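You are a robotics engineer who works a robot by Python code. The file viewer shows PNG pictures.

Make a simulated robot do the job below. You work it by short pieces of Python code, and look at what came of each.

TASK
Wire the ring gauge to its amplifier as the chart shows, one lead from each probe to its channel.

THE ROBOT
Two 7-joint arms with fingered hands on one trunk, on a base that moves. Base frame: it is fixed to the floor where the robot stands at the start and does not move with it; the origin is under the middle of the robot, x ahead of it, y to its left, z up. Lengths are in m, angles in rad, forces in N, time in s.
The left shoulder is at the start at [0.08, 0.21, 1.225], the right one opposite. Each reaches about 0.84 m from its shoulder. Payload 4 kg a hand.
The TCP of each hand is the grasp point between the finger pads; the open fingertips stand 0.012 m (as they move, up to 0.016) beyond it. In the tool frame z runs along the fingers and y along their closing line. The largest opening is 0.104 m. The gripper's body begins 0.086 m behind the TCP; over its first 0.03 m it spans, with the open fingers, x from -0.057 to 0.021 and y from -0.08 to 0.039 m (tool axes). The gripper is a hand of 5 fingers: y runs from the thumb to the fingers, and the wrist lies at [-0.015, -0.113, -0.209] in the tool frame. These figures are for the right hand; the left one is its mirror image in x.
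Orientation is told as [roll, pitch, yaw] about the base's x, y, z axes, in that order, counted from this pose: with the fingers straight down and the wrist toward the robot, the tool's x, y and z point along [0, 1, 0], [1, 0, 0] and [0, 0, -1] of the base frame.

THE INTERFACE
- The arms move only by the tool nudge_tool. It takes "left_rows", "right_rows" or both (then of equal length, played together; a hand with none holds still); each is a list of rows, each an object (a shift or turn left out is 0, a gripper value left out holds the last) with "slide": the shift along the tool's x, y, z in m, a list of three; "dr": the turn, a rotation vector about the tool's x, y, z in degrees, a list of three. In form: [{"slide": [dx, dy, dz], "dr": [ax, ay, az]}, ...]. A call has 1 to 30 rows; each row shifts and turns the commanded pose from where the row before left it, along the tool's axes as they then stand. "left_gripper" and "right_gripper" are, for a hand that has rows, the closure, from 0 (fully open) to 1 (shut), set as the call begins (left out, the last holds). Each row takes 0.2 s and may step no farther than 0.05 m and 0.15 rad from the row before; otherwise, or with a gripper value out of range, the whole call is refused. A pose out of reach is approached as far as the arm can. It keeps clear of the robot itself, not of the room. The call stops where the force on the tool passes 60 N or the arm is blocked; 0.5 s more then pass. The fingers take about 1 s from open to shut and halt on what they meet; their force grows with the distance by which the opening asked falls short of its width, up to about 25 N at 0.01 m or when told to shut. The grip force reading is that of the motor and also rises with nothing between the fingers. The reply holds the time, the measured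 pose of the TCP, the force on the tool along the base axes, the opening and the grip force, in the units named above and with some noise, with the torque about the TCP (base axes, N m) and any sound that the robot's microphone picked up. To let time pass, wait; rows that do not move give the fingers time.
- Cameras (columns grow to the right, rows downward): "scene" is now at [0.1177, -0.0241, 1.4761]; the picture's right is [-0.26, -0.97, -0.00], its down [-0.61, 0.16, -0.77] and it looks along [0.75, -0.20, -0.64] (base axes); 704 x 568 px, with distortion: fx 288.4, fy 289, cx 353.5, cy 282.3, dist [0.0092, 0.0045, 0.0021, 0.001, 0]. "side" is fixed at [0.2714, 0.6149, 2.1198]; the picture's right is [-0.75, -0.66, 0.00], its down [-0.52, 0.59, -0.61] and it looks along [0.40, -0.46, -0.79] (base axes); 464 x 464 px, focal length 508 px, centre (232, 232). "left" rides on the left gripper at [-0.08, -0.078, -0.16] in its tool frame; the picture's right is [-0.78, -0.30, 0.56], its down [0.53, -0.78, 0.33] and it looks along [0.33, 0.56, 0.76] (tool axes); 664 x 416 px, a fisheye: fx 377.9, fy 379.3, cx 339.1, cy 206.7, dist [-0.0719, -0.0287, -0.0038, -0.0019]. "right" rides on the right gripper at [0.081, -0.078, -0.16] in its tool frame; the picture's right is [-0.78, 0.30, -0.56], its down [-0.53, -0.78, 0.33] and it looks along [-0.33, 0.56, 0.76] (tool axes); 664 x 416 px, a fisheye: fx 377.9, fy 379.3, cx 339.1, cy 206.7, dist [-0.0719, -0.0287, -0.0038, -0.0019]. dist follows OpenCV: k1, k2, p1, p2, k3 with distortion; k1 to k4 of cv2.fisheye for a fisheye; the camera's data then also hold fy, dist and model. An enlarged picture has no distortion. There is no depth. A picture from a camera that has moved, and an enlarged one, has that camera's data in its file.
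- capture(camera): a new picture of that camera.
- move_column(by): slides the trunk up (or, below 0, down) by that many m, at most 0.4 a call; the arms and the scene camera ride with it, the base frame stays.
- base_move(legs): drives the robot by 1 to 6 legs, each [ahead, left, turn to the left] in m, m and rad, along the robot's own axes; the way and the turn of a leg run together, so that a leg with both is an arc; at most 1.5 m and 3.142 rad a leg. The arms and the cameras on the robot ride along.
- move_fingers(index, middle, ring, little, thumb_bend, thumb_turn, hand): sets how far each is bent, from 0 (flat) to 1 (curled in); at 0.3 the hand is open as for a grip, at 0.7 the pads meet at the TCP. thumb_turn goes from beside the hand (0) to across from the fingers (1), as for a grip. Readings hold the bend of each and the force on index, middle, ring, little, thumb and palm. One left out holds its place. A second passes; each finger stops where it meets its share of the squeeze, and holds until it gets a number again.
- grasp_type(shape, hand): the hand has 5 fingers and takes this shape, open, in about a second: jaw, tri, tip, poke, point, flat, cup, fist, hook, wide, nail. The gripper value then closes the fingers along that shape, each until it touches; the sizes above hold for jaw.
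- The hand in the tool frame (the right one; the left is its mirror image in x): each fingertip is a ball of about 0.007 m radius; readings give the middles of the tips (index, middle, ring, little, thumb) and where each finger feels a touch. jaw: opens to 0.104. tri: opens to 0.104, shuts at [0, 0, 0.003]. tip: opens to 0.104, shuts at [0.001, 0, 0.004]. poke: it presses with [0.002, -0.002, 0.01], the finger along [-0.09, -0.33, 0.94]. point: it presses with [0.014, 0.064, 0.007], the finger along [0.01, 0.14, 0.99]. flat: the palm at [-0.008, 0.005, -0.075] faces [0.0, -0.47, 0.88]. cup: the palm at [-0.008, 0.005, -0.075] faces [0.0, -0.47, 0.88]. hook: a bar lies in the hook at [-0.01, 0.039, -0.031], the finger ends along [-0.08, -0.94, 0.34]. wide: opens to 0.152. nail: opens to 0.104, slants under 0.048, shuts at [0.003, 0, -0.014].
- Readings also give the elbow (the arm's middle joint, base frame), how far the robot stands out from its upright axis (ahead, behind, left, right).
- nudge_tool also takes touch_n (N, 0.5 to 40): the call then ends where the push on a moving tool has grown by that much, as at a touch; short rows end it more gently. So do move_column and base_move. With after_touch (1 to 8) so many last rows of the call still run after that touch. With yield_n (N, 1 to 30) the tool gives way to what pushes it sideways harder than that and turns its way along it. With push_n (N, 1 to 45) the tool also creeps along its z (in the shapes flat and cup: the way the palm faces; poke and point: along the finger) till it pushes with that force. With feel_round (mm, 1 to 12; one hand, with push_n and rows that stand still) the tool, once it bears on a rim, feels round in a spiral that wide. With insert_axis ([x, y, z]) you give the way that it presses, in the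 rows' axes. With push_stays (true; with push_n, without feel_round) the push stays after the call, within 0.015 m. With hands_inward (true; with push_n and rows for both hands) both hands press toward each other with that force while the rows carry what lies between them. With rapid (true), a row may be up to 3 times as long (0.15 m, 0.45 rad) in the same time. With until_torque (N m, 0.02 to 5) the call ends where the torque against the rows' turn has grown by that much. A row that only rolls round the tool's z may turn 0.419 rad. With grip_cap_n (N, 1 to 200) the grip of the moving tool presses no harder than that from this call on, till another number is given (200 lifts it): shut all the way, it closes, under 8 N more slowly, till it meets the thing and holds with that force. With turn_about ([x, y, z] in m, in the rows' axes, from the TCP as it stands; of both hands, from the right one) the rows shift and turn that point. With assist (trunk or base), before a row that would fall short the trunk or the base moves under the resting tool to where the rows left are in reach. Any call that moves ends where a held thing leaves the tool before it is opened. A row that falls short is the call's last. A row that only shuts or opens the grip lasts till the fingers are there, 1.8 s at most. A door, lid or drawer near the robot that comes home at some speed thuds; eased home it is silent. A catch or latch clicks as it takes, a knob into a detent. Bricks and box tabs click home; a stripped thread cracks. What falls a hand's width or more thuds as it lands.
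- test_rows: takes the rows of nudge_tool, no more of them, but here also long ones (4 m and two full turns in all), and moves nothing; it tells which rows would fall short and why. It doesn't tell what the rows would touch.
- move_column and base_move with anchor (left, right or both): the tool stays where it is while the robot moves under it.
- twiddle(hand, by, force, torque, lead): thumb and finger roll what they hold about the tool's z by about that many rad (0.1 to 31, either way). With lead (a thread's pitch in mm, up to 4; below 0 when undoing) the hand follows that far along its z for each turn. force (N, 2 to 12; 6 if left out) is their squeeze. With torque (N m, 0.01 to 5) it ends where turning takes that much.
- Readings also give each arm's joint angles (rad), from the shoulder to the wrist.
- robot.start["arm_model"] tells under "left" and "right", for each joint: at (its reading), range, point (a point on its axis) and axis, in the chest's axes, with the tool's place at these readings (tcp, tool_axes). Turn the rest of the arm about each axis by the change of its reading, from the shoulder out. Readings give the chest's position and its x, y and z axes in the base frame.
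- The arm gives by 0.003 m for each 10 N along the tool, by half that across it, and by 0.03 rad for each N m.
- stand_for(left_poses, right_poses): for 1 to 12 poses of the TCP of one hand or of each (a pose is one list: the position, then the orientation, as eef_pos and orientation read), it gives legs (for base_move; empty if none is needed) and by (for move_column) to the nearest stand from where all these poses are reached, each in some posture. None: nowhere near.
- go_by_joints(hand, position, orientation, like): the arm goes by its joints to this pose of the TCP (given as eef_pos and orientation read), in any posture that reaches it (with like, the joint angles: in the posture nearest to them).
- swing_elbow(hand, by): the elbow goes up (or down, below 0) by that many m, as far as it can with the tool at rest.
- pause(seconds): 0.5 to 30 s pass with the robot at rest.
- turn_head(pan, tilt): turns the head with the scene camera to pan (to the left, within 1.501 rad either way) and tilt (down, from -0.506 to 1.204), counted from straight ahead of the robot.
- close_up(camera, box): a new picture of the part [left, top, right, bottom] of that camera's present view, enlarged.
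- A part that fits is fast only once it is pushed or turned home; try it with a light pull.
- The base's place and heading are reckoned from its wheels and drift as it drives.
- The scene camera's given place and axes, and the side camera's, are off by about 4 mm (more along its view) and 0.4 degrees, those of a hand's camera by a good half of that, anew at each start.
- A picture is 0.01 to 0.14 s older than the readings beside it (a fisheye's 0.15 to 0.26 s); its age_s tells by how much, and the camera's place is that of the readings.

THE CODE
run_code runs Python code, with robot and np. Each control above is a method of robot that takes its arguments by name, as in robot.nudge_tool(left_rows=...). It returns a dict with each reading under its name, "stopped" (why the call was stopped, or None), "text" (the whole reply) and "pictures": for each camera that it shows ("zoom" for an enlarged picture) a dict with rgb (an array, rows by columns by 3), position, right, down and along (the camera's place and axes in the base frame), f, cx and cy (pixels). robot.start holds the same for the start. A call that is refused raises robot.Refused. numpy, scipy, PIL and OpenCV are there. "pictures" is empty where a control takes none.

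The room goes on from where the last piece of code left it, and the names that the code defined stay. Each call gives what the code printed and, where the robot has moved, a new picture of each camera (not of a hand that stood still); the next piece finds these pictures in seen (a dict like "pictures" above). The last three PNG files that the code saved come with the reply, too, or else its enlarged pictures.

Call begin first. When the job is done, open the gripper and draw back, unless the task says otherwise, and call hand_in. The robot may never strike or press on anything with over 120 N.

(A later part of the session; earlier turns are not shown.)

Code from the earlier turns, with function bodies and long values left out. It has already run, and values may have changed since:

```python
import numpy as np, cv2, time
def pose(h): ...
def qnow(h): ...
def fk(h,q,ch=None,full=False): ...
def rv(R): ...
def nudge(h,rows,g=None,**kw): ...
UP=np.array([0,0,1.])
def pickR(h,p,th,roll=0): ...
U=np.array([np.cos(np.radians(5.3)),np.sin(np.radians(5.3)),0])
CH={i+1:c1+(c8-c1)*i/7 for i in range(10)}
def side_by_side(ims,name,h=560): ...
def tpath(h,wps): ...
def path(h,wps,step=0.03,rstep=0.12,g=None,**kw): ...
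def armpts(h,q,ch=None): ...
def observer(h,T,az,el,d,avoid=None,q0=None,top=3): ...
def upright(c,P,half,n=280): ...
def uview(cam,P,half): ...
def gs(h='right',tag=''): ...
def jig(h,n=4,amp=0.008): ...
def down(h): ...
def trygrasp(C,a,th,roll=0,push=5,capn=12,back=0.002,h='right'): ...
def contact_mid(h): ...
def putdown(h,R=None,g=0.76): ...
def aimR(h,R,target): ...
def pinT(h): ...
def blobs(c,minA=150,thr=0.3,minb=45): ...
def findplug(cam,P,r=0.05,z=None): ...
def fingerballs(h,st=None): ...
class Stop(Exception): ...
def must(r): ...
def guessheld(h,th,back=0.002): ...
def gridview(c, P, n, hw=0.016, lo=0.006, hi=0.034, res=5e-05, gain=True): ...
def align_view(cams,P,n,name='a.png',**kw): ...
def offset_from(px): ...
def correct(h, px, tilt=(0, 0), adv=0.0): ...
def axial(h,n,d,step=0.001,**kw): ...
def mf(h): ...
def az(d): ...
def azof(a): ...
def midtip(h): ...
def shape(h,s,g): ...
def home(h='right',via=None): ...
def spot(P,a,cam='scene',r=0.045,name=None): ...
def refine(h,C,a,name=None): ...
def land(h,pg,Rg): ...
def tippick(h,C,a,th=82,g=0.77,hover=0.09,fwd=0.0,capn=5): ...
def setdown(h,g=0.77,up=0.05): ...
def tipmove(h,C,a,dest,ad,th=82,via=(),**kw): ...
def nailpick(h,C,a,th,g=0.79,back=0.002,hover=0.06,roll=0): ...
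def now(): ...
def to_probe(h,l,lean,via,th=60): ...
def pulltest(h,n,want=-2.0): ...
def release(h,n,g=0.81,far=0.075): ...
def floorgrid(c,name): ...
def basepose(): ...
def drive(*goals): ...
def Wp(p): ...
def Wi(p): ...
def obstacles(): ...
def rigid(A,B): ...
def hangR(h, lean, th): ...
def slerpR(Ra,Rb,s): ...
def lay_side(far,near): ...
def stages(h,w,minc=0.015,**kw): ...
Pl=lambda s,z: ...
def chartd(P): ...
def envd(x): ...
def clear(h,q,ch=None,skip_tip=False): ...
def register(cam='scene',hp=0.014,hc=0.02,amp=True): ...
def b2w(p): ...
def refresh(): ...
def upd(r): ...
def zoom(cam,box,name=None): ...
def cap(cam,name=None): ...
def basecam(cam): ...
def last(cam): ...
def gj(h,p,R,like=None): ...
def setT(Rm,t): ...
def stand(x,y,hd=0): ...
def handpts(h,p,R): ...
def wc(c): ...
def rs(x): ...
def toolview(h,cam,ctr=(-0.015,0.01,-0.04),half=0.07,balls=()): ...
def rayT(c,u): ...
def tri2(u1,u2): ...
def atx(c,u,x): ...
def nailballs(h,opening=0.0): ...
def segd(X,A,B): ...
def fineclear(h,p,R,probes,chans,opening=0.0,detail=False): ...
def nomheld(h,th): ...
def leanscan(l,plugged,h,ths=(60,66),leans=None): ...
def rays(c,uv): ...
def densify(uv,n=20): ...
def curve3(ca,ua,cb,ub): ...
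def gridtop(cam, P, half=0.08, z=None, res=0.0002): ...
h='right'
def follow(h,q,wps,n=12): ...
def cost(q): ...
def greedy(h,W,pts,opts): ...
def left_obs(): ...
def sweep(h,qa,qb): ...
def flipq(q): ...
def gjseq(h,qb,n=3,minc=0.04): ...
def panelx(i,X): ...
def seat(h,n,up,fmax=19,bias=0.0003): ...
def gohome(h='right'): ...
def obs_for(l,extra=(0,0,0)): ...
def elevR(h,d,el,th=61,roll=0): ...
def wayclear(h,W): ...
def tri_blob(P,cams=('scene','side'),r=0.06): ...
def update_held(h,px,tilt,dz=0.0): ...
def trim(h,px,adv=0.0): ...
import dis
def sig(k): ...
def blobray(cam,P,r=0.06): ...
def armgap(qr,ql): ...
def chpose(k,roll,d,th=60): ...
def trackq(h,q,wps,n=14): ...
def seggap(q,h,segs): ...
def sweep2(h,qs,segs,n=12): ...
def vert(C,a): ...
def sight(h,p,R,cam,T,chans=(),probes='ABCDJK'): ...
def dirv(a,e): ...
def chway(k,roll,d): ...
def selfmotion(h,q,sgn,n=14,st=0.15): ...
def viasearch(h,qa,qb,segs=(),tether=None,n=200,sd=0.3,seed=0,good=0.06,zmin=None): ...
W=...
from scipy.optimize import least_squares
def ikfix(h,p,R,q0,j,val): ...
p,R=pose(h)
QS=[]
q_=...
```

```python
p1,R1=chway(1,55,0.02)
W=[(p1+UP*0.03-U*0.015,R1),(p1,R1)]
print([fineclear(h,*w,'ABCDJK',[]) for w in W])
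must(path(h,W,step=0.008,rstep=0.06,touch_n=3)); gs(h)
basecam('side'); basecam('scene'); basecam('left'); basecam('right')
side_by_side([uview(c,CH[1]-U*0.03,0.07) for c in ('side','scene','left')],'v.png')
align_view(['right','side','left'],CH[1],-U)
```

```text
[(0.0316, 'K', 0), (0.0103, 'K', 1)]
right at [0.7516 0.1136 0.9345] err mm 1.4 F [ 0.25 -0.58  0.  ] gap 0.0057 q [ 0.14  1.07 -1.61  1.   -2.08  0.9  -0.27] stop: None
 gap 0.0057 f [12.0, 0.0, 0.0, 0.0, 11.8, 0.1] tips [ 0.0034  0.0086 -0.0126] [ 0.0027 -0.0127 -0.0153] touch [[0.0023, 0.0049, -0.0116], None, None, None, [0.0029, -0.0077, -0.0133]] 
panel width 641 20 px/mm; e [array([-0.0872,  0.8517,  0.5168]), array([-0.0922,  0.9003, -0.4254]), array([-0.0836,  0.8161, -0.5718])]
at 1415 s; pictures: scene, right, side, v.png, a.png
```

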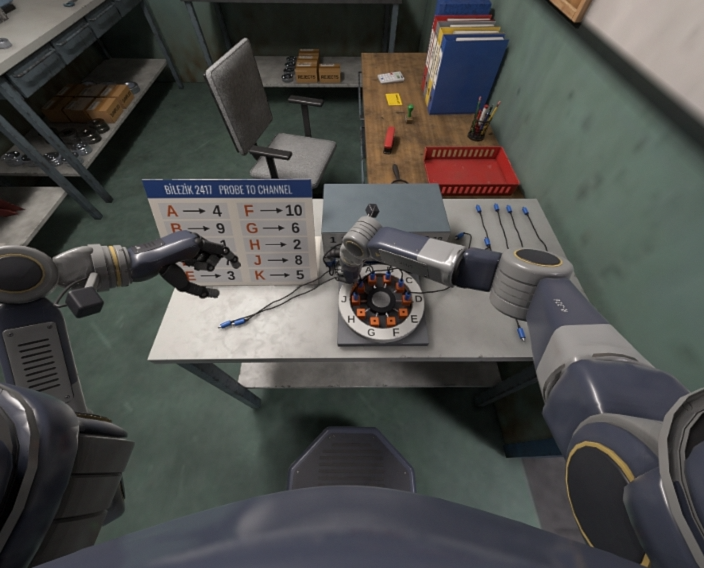

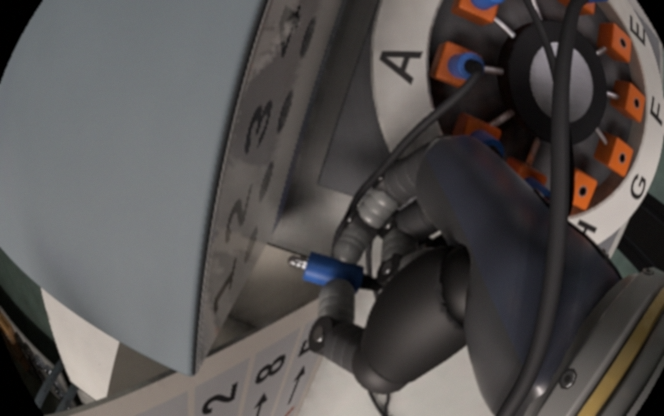

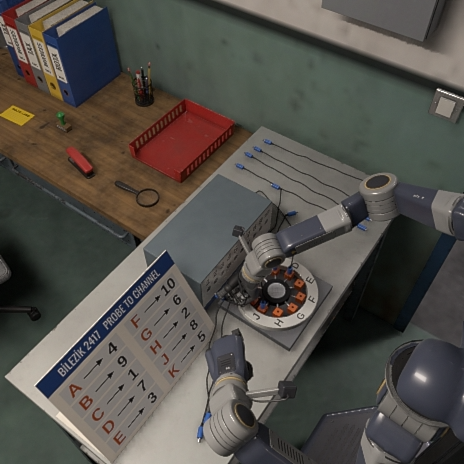

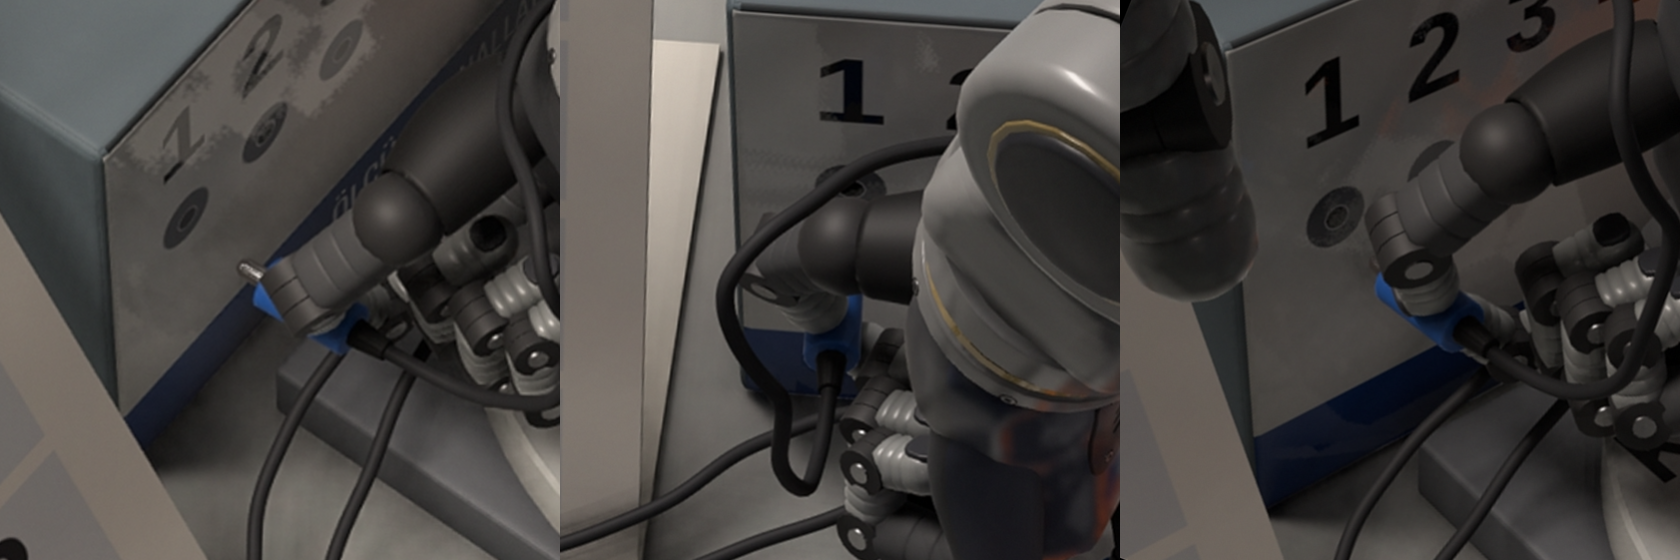

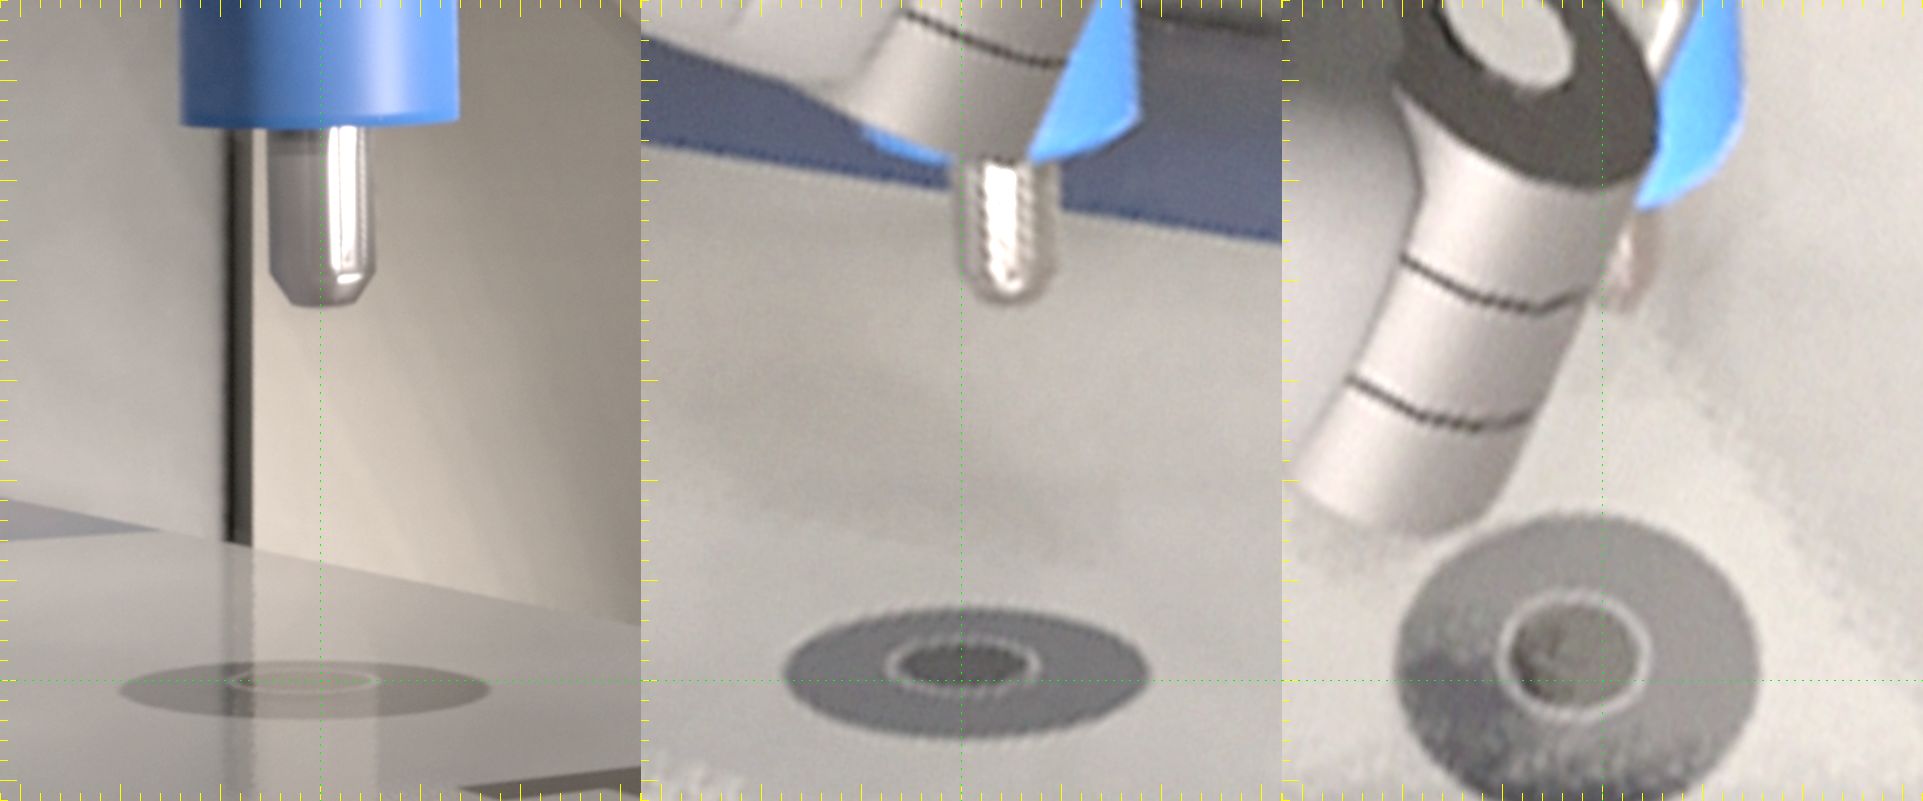

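```python
correct(h,[17,43,48],(0.6,2.2,2.2),adv=0.011)
basecam('side'); basecam('left'); basecam('right')
align_view(['right','side','left'],CH[1],-U)
```

```text
offset mm [-0.19  1.82 -1.41] tilt [-0.2  1.6 -1.6]
right at [0.763  0.1125 0.9365] err mm 1.5 deg 0.3 F [-0.63  0.35  0.8 ] stop: None
panel width 641 20 px/mm; e [array([-0.0868,  0.8472,  0.5241]), array([-0.0922,  0.9003, -0.4254]), array([-0.0836,  0.8163, -0.5715])]
at 1416 s; pictures: scene, right, side, a.png
```

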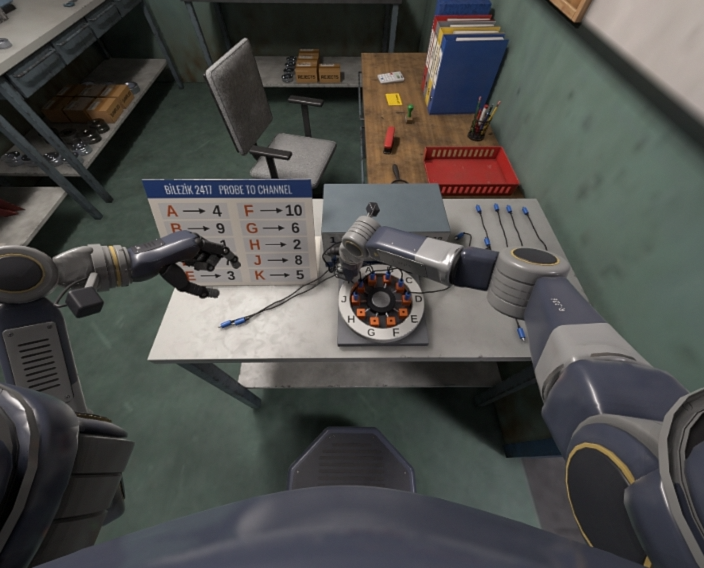

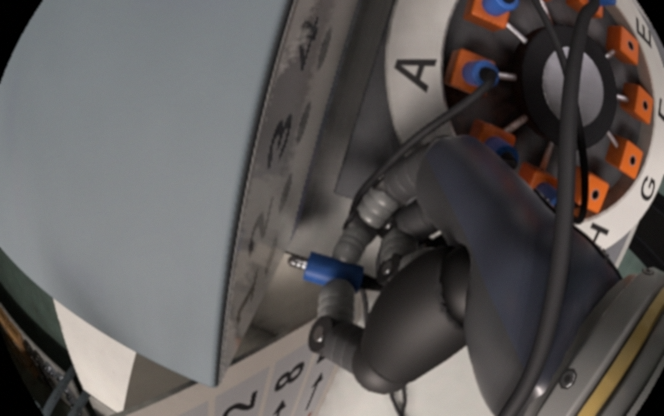

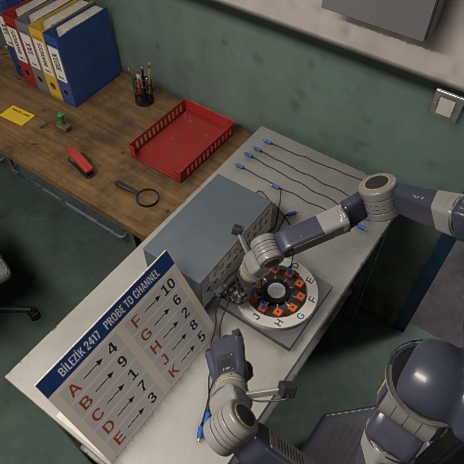

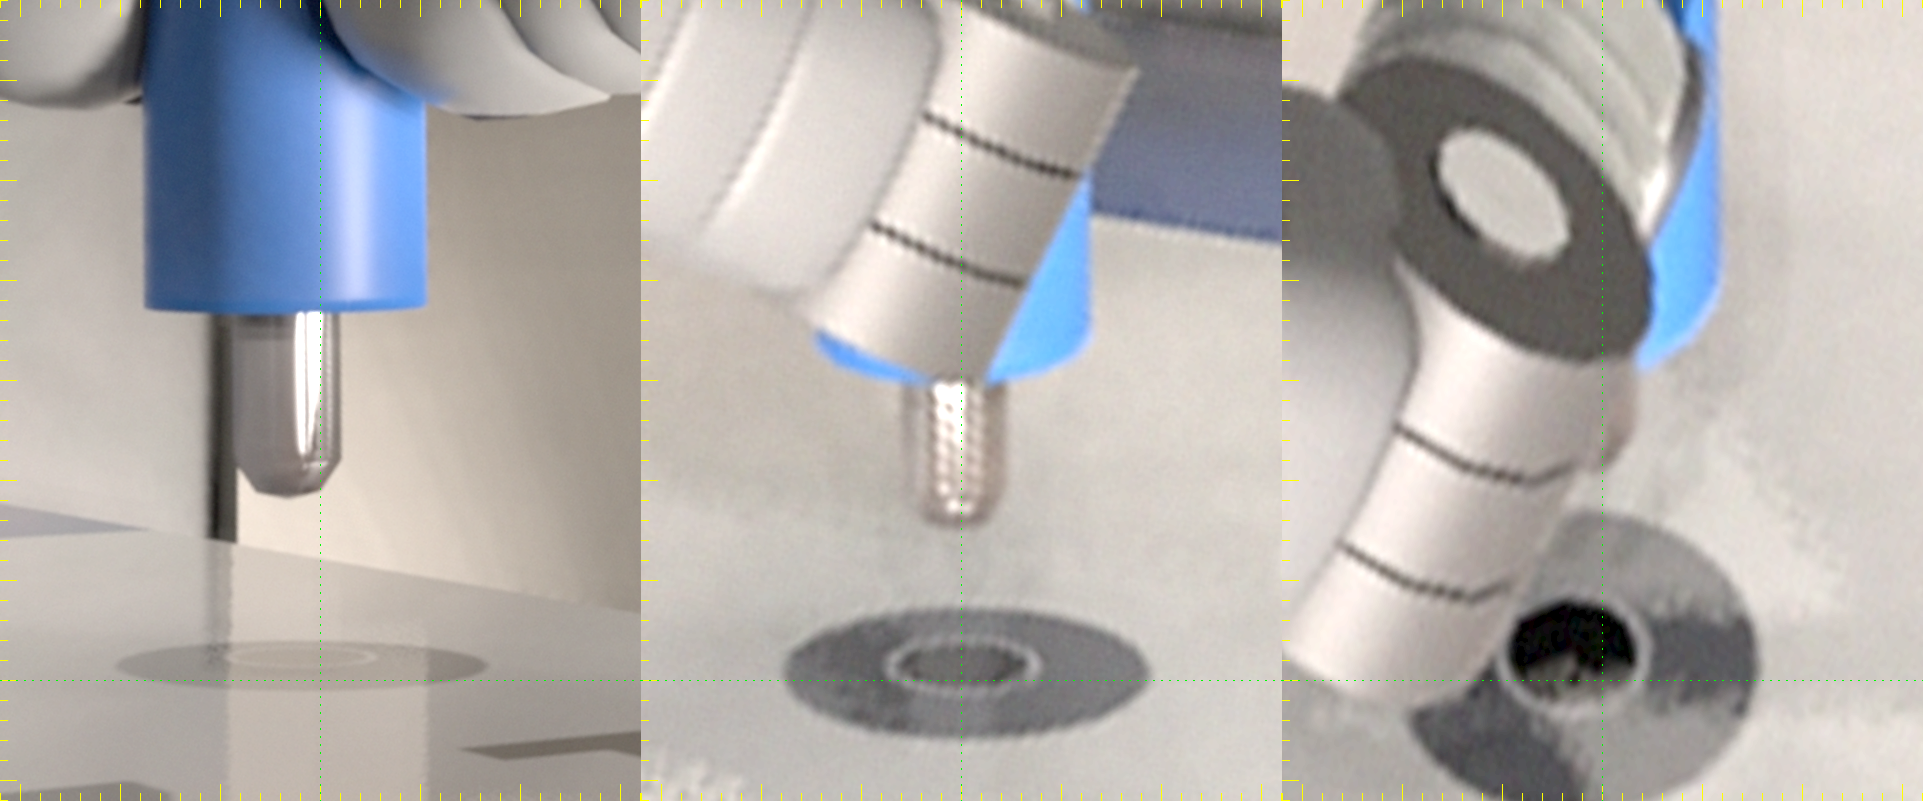

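```python
trim(h,[-14,-6,-2],adv=0.003)
def decomp(f):
    out=[]; line=None
    for i in dis.get_instructions(f):
        if i.opname in ('RESUME','PUSH_NULL','POP_TOP','CACHE','NOT_TAKEN','TO_BOOL'): continue
        ln=i.positions.lineno if i.positions else None
        if ln!=line: out.append('\n'); line=ln
        a=i.argrepr.replace(' + NULL','').replace('|self','')
        out.append(a if i.opname.startswith(('LOAD','BINARY_OP','COMPARE')) and a else ('='+a if i.opname.startswith('STORE') else i.opname.lower()[:14]+(':'+a if a and not a.startswith('to') else '')))
    print(f.__name__,' '.join(out))
for f_ in (seat,release,axial,pulltest): decomp(f_)
basecam('side'); basecam('left'); basecam('right')
align_view(['right','side'],CH[1],-U)
```

```text
seat make_cell:h make_cell:n make_cell:up make_cell:dep make_cell:p0 make_cell:th 
 pose h call unpack_sequenc =p0 =R h n p0 up build_tuple <code object <lambda> at 0x7f3bac14d130, file "<string>", line 3> make_function set_function_a:closure =dep False =snap 
 R None None build_slice 1 build_tuple binary_subscr unary_negative =th unit th n th n @ * - call =th 
 dep h n th build_tuple <code object rep at 0x7f3bac9b9110, file "<string>", line 5> make_function set_function_a:closure =rep 
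 axial h n up 0.003 + 5 ('touch_n',) call_kw =r, rep r call =f, snap bool r get 'heard' call call |= =snap 
 r 'stopped' binary_subscr pop_jump_if_fa dep call 1.2 bool(<) pop_jump_if_fa Stop 'on the rim' call raise_varargs 
 nudge h build_map build_list 2 * 1.0 20 ('g', 'grip_cap_n') call_kw 0 =nb 
 range 11 call get_iter for_iter =i 
 n unary_negative 0.001 * =d 
 f 3 bool(>) pop_jump_if_fa nb 4 bool(<) pop_jump_if_fa snap pop_jump_if_tr d th bias * 2 / + =d, nb 1 += =nb 
 nudge h 'slide' pose h call 1 binary_subscr T d @ get_iter x swap build_list swap get_iter for_iter =x float x call list_append jump_backward end_for swap =x build_map build_list 2 * build_map build_list 2 * + call =r, rep r call =f, snap bool r get 'heard' call call |= =snap 
 r 'stopped' binary_subscr pop_jump_if_fa Stop r 'stopped' binary_subscr call raise_varargs 
 dep call 2.2 bool(<) pop_jump_if_fa f 7 bool(>) pop_jump_if_fa Stop 'does not enter' call raise_varargs 
 snap pop_jump_if_fa f 10 bool(>) pop_jump_if_tr f, fmax bool(>) pop_jump_if_tr jump_backward jump_forward 
 end_for 
 nb pop_jump_if_fa nudge h 'slide' pose h call 1 binary_subscr T th unary_negative bias * nb * @ get_iter x swap build_list swap get_iter for_iter =x float x call list_append jump_backward end_for swap =x build_map build_map build_map build_list call 
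 print 'snap' snap call snap return_value 
 swap 
 swap =x reraise 
 swap 
 swap =x reraise
release 
 nudge h build_map build_list 3 * g ('g',) call_kw pose h call unpack_sequenc =p, R 
 must path h, p R None None build_slice 2 build_tuple binary_subscr 0.012 * - n 0.002 * + R build_tuple p, R None None build_slice 2 build_tuple binary_subscr 0.045 * - n 0.025 * + R build_tuple p, R None None build_slice 2 build_tuple binary_subscr far * - n 0.06 * + R build_tuple build_list 0.01 4 ('step', 'touch_n') call_kw call return_value
axial 
 pose h call 1 binary_subscr =R max 1 int np ceil abs d call step / call call call =k nudge h 'slide' R T n unary_negative d * k / @ get_iter x swap build_list swap get_iter for_iter =x float x call list_append jump_backward end_for swap =x build_map build_list k * build_map build_list 2 * + build_tuple build_map kw dict_merge call_function_ return_value 
 swap 
 swap =x reraise
pulltest 
 pose h call 0 binary_subscr =p0 
 range 7 call get_iter for_iter =i 
 mf h call n @ =f 
 f, want 0.6 + bool(<) pop_jump_if_fa jump_forward 
 axial h, n min 0.004 max 0.001 f, want - 0.5 + 3000 / call call unary_negative call =r 
 r get 'heard' call pop_jump_if_tr jump_backward Stop 'sound on pull' call raise_varargs 
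 end_for 
 mf h call n @ =f print 'pull %.1f N after %.1f mm' f pose h call 0 binary_subscr p0 - n @ 1000.0 * build_tuple % call 
 f -1.0 bool(>) pop_jump_if_fa Stop 'not fast' call raise_varargs 
 axial h, n 0.0007 call return_const:None
panel width 641 20 px/mm; e [array([-0.087 ,  0.8493,  0.5206]), array([-0.0922,  0.9003, -0.4254])]
at 1417 s; pictures: scene, side, a.png
```

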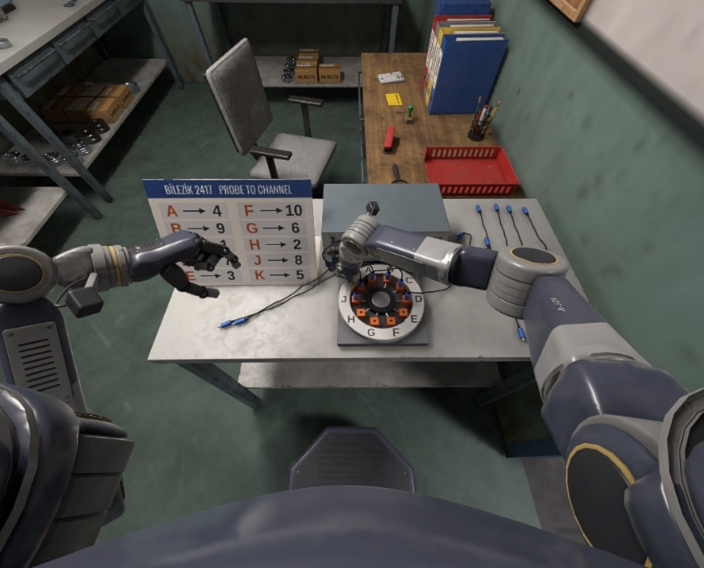

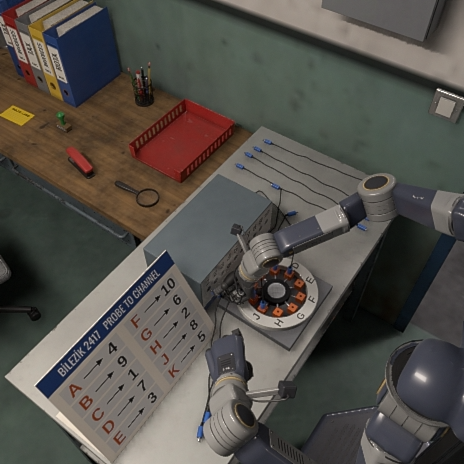

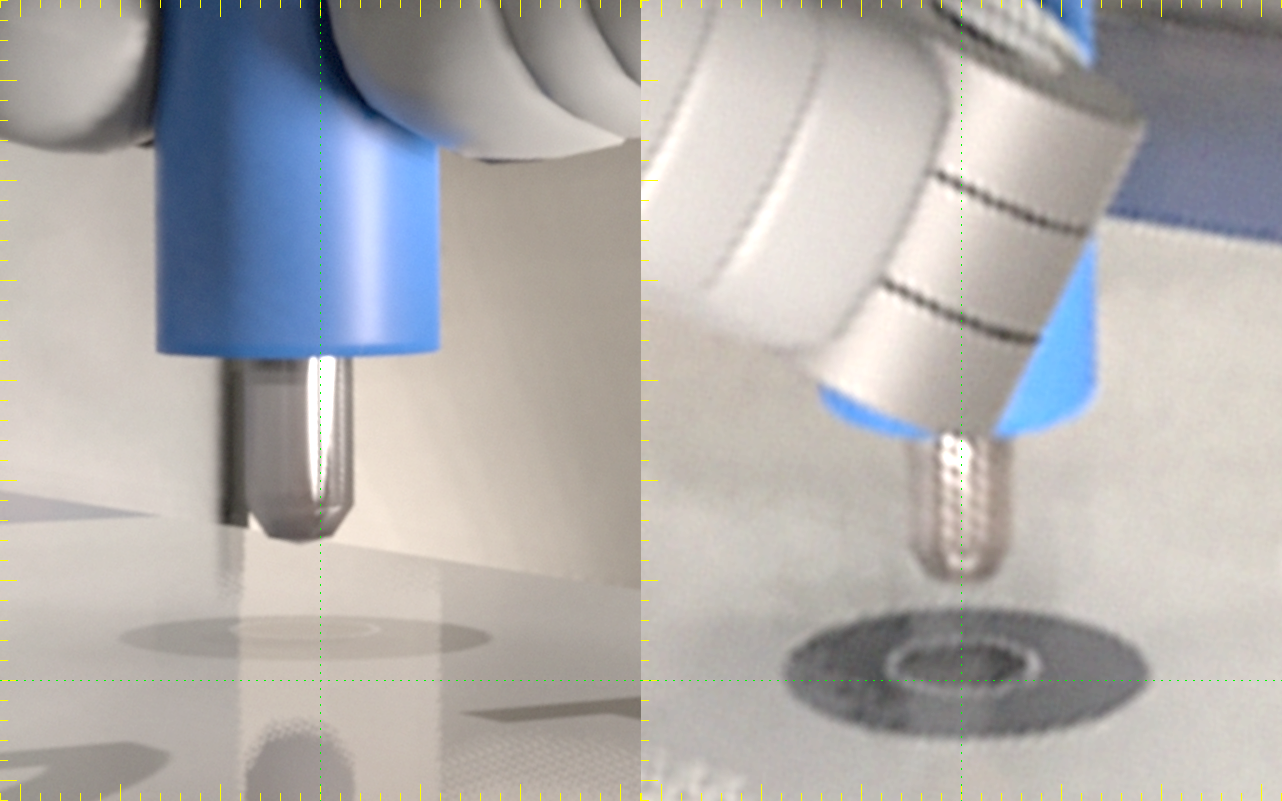

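```python
trim(h,[-5,-4])
ok=seat(h,-U,0.0045)
basecam('side'); basecam('right')
align_view(['right','side'],CH[1],-U); gs(h)
```

```text
depth 2.6 push 2.5 side 1.2 (thumb 1.2) grip [12.5, 11.9] 
  depth 1.8 push 4.0 side 1.5 (thumb 1.3) grip [19.2, 17.1] 
  depth 4.3 push 6.3 side 2.4 (thumb 2.4) grip [19.9, 17.0] 
  depth 6.4 push 7.7 side 2.2 (thumb 2.2) grip [20.2, 17.4] 
  depth 7.3 push 9.9 side 2.9 (thumb 2.9) grip [21.0, 17.4] 
  depth 8.9 push 9.4 side 2.7 (thumb 2.7) grip [21.2, 17.7] 
   HEARD snap
  depth 11.8 push 8.3 side 2.7 (thumb 2.7) grip [21.1, 17.8] 
  depth 12.0 push 11.7 side 2.3 (thumb 2.2) grip [20.9, 18.5] 
snap True
panel width 641 20 px/mm; e [array([-0.0875,  0.8544,  0.5122]), array([-0.0922,  0.9003, -0.4254])]
 gap 0.0055 f [20.7, 0.0, 0.0, 0.1, 18.7, 0.0] tips [ 0.0042  0.0089 -0.0134] [ 0.0001 -0.013  -0.0149] touch [[0.0041, 0.0048, -0.0107], None, None, None, [0.0028, -0.0085, -0.0127]]
at 1427 s; pictures: scene, right, side, a.png
```

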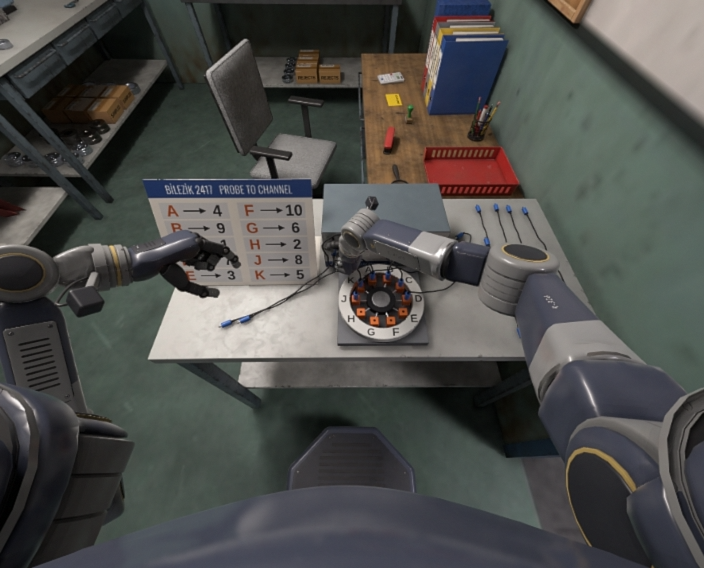

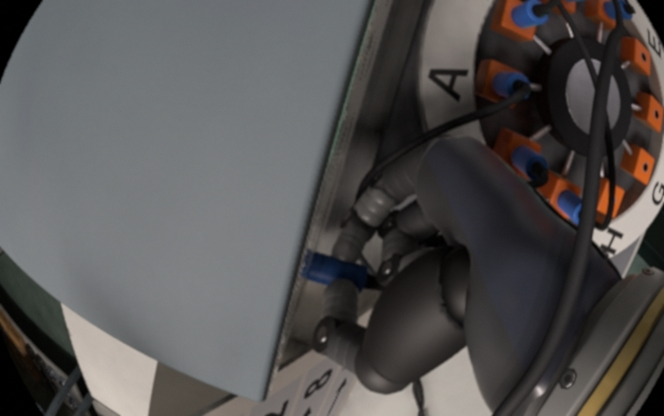

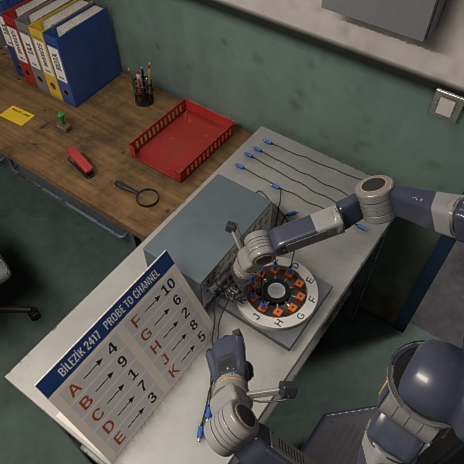

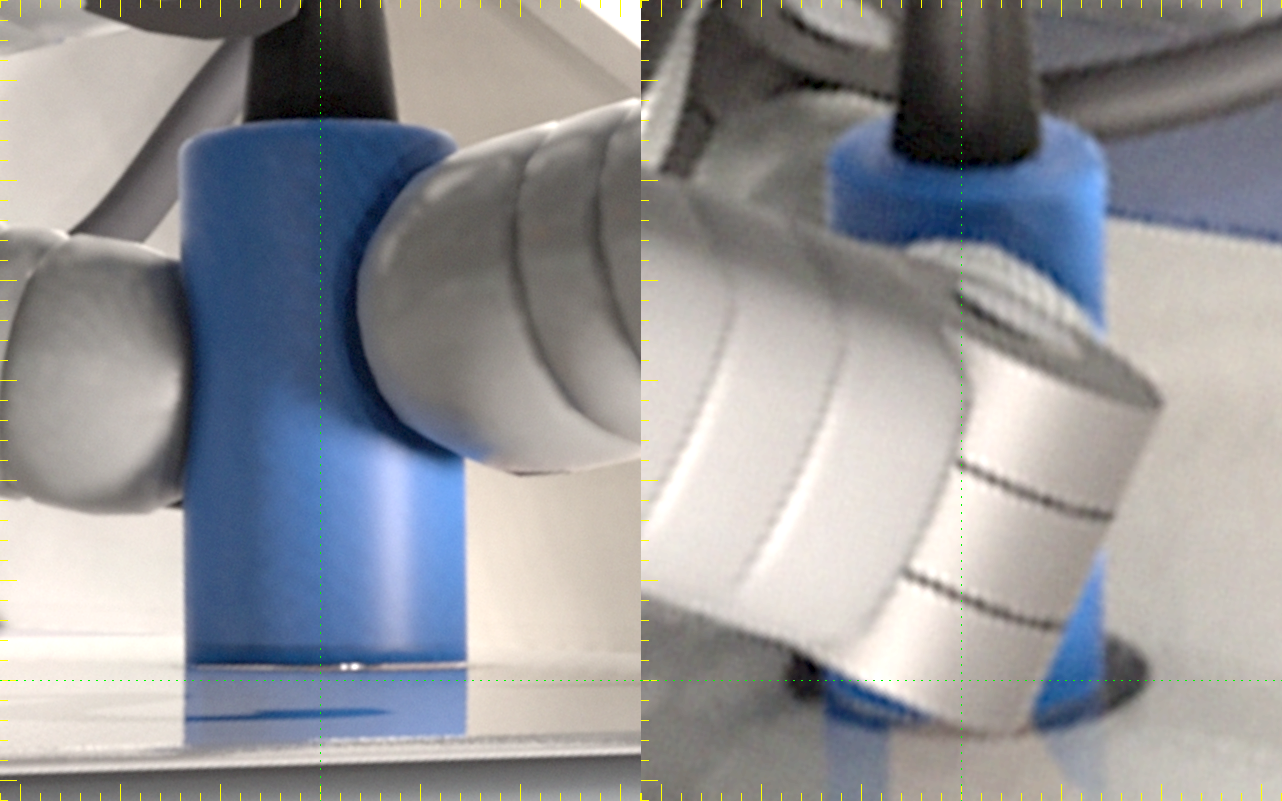

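```python
pulltest(h,-U)
nudge(h,[{}]*3,g=0.81); gs(h)
p,R=pose(h); z=R[:,2]
W=[(p-z*0.014+UP*0.002,R),(p-z*0.04+UP*0.015,R),(p-z*0.07+UP*0.04-U*0.01,R)]
print(tpath(h,W)); 
for w in W: print(w[0],fineclear(h,*w,'ABCDJK',[1],0.02))
```

```text
pull -2.8 N after 3.2 mm
 gap 0.0208 f [0.1, 0.1, 0.1, 0.0, 0.1, 0.0] tips [ 0.0018  0.018  -0.0138] [ 0.003  -0.0183 -0.0152] touch None 
every row is in reach
[0.7732 0.1039 0.9468] (0.0148, 1, 0)
[0.7638 0.0841 0.9737] (0.029, 'amp', 0)
[0.743  0.0602 1.0147] (0.0522, 'amp', 0)
at 1433 s; pictures: scene, right, side
```

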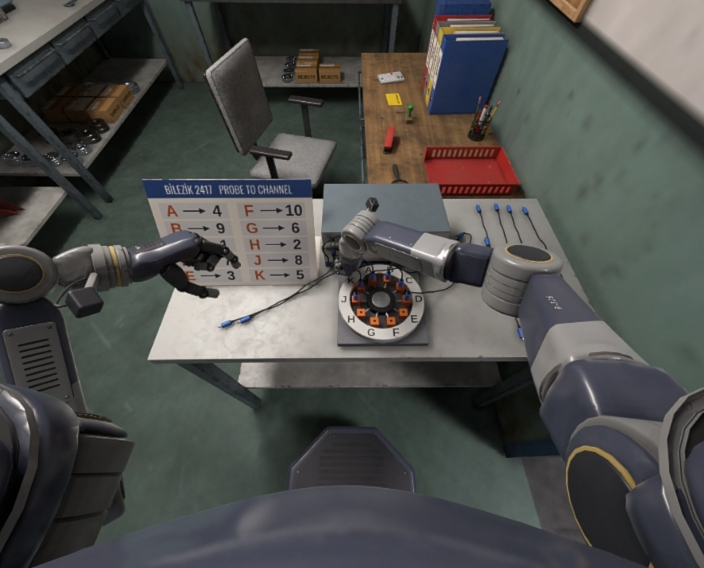

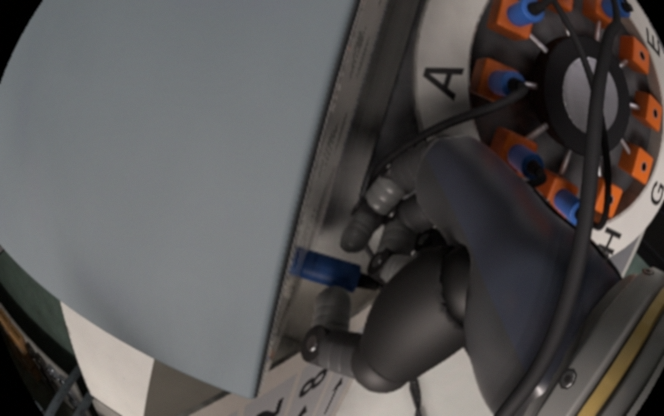

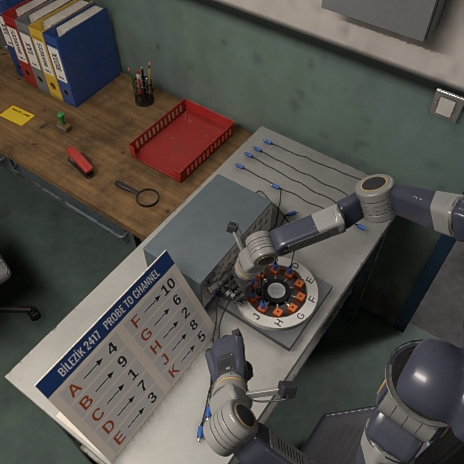

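```python
must(path(h,W[:2],step=0.006,touch_n=2.5))
basecam('side'); basecam('scene'); basecam('left')
side_by_side([uview(c,np.array([0.73,0.03,1.0]),0.15) for c in ('side','scene','left')],'v.png')
```

```text
right at [0.7648 0.0835 0.9744] err mm 1.4 F [ 0.12  0.91 -0.3 ] gap 0.0207 q [ 0.25  1.13 -1.62  1.13 -2.1   0.96 -0.22] stop: None
at 1436 s; pictures: scene, right, side, v.png
```

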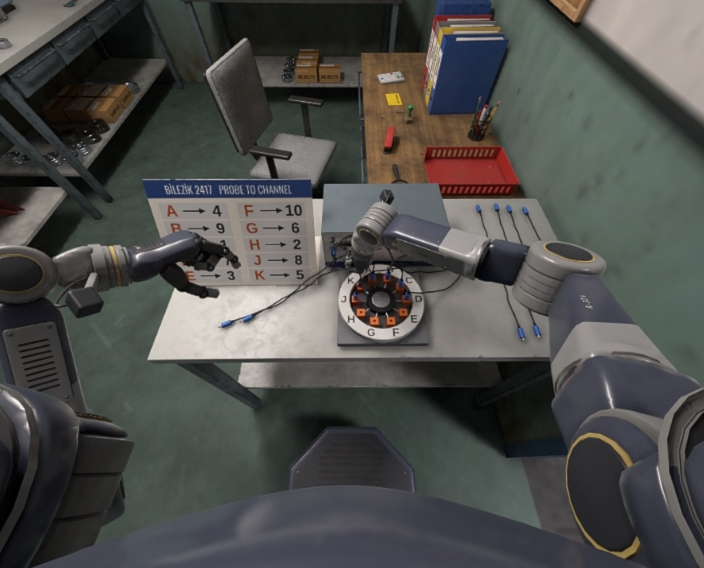

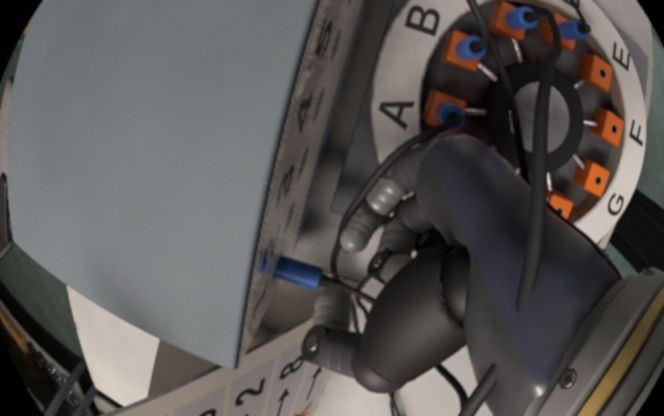

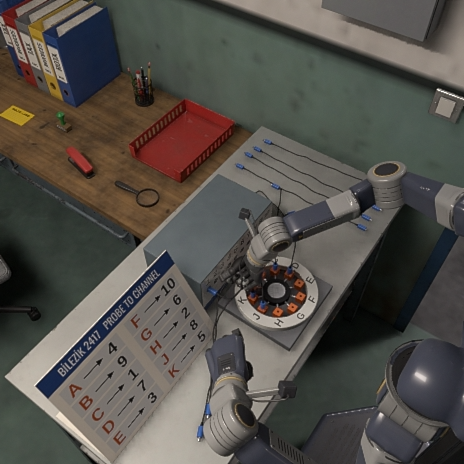

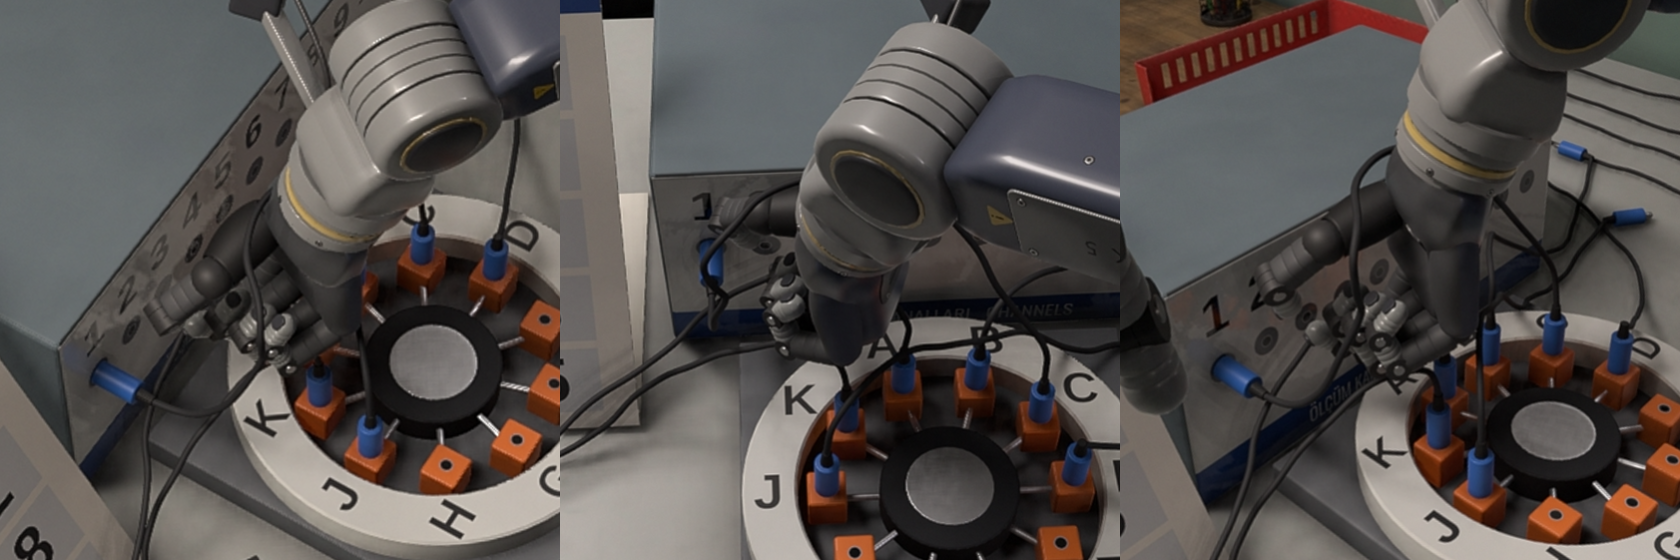

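```python
p,R=pose(h); tb=np.array([-0.005,-0.045,-0.10]); TBw=p+R@tb
W=[]
for ro in (40,25,10):
    Rn=pickR(h,U,66,ro); W.append((TBw-Rn@tb+UP*0.005*(55-ro)/15-U*0.003*(55-ro)/15,Rn))
print(tpath(h,W))
for w in W: print(w[0],fineclear(h,*w,'ABCDJK',[1],0.02))
must(path(h,W,step=0.008,rstep=0.06,touch_n=2.5))
basecam('side'); basecam('scene'); basecam('left')
side_by_side([uview(c,np.array([0.73,0.03,1.0]),0.15) for c in ('side','scene','left')],'v.png')
```

```text
every row is in reach
[0.763  0.0619 0.9713] (0.0296, 'amp', 0)
[0.7627 0.0357 0.9736] (0.0326, 'amp', 0)
[0.7623 0.0098 0.9828] (0.0356, 'amp', 0)
right at [0.7623 0.0095 0.9826] err mm 0.4 F [-0.44 -0.74  0.3 ] gap 0.02 q [-0.02  1.31 -1.83  1.   -2.2   1.51 -0.22] stop: None
at 1440 s; pictures: scene, right, side, v.png
```

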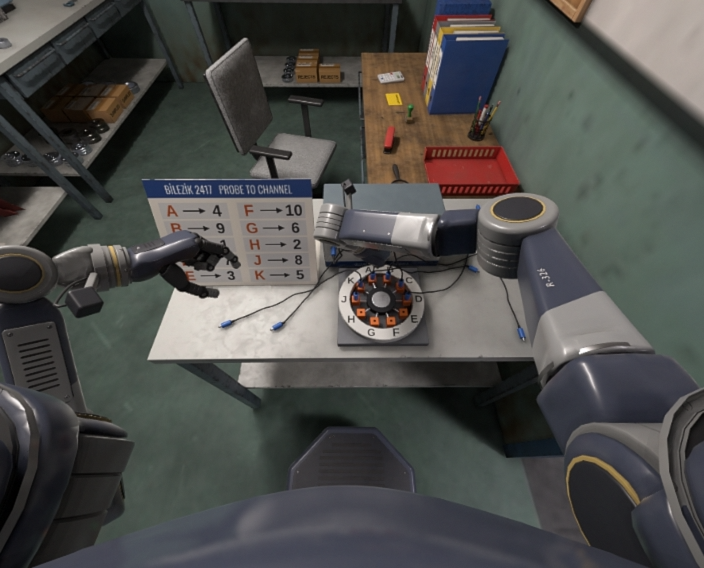

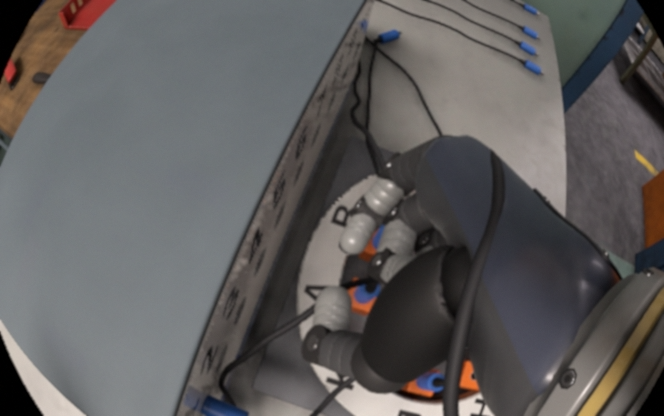

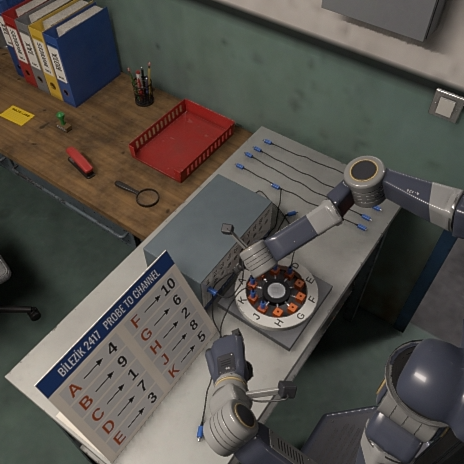

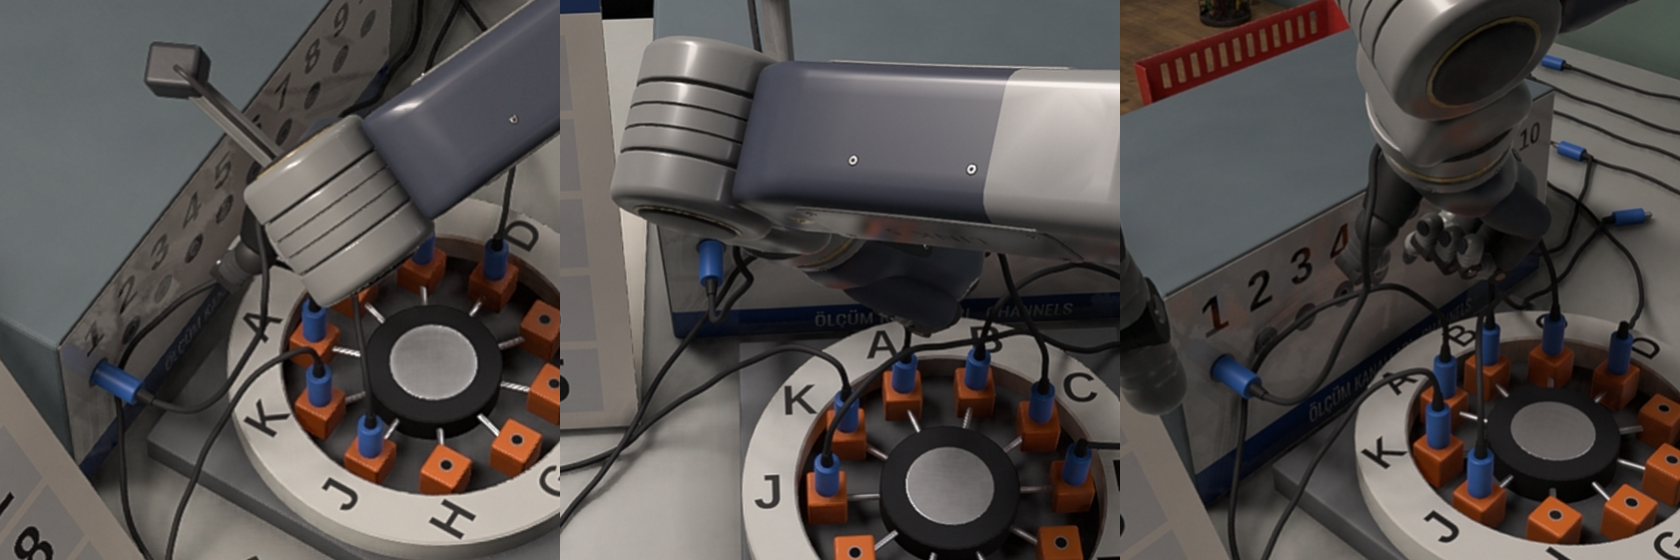

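```python
p,R=pose(h)
W=[(p+np.array([-0.03,-0.012,0.02]),pickR(h,U,80,10)),(p+np.array([-0.06,-0.025,0.06]),pickR(h,U,90,10))]
print(tpath(h,W))
for w in W: print(w[0],fineclear(h,*w,'ABCDJK',[1],0.02))
must(path(h,W,step=0.008,rstep=0.05,touch_n=2.5))
basecam('side'); basecam('scene'); basecam('left')
side_by_side([uview(c,np.array([0.73,0.03,1.0]),0.15) for c in ('side','scene','left')],'v.png')
```

```text
every row is in reach
[ 0.7323 -0.0025  1.0026] (0.0632, 'amp', 0)
[ 0.7023 -0.0155  1.0426] (0.1012, 'amp', 0)
right at [0.7326 0.     1.002 ] err mm 53.0 F [-0.35  0.57 -2.  ] gap 0.02 q [ 0.01  1.36 -1.76  1.01 -2.02  1.64 -0.46] stop: stopped in row 7 (right hand): the force on the tool changed by as much as was asked; the commanded pose now lies on the row's line, as far along as the tool got
Traceback (most recent call last):
  File "code256", line 5, in <module>
    must(path(h,W,step=0.008,rstep=0.05,touch_n=2.5))
    ~~~~^^^^^^^^^^^^^^^^^^^^^^^^^^^^^^^^^^^^^^^^^^^^^
Stop: stopped in row 7 (right hand): the force on the tool changed by as much as was asked; the commanded pose now lies on the row's line, as far along as the tool got
at 1442 s; pictures: scene, right, side
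```

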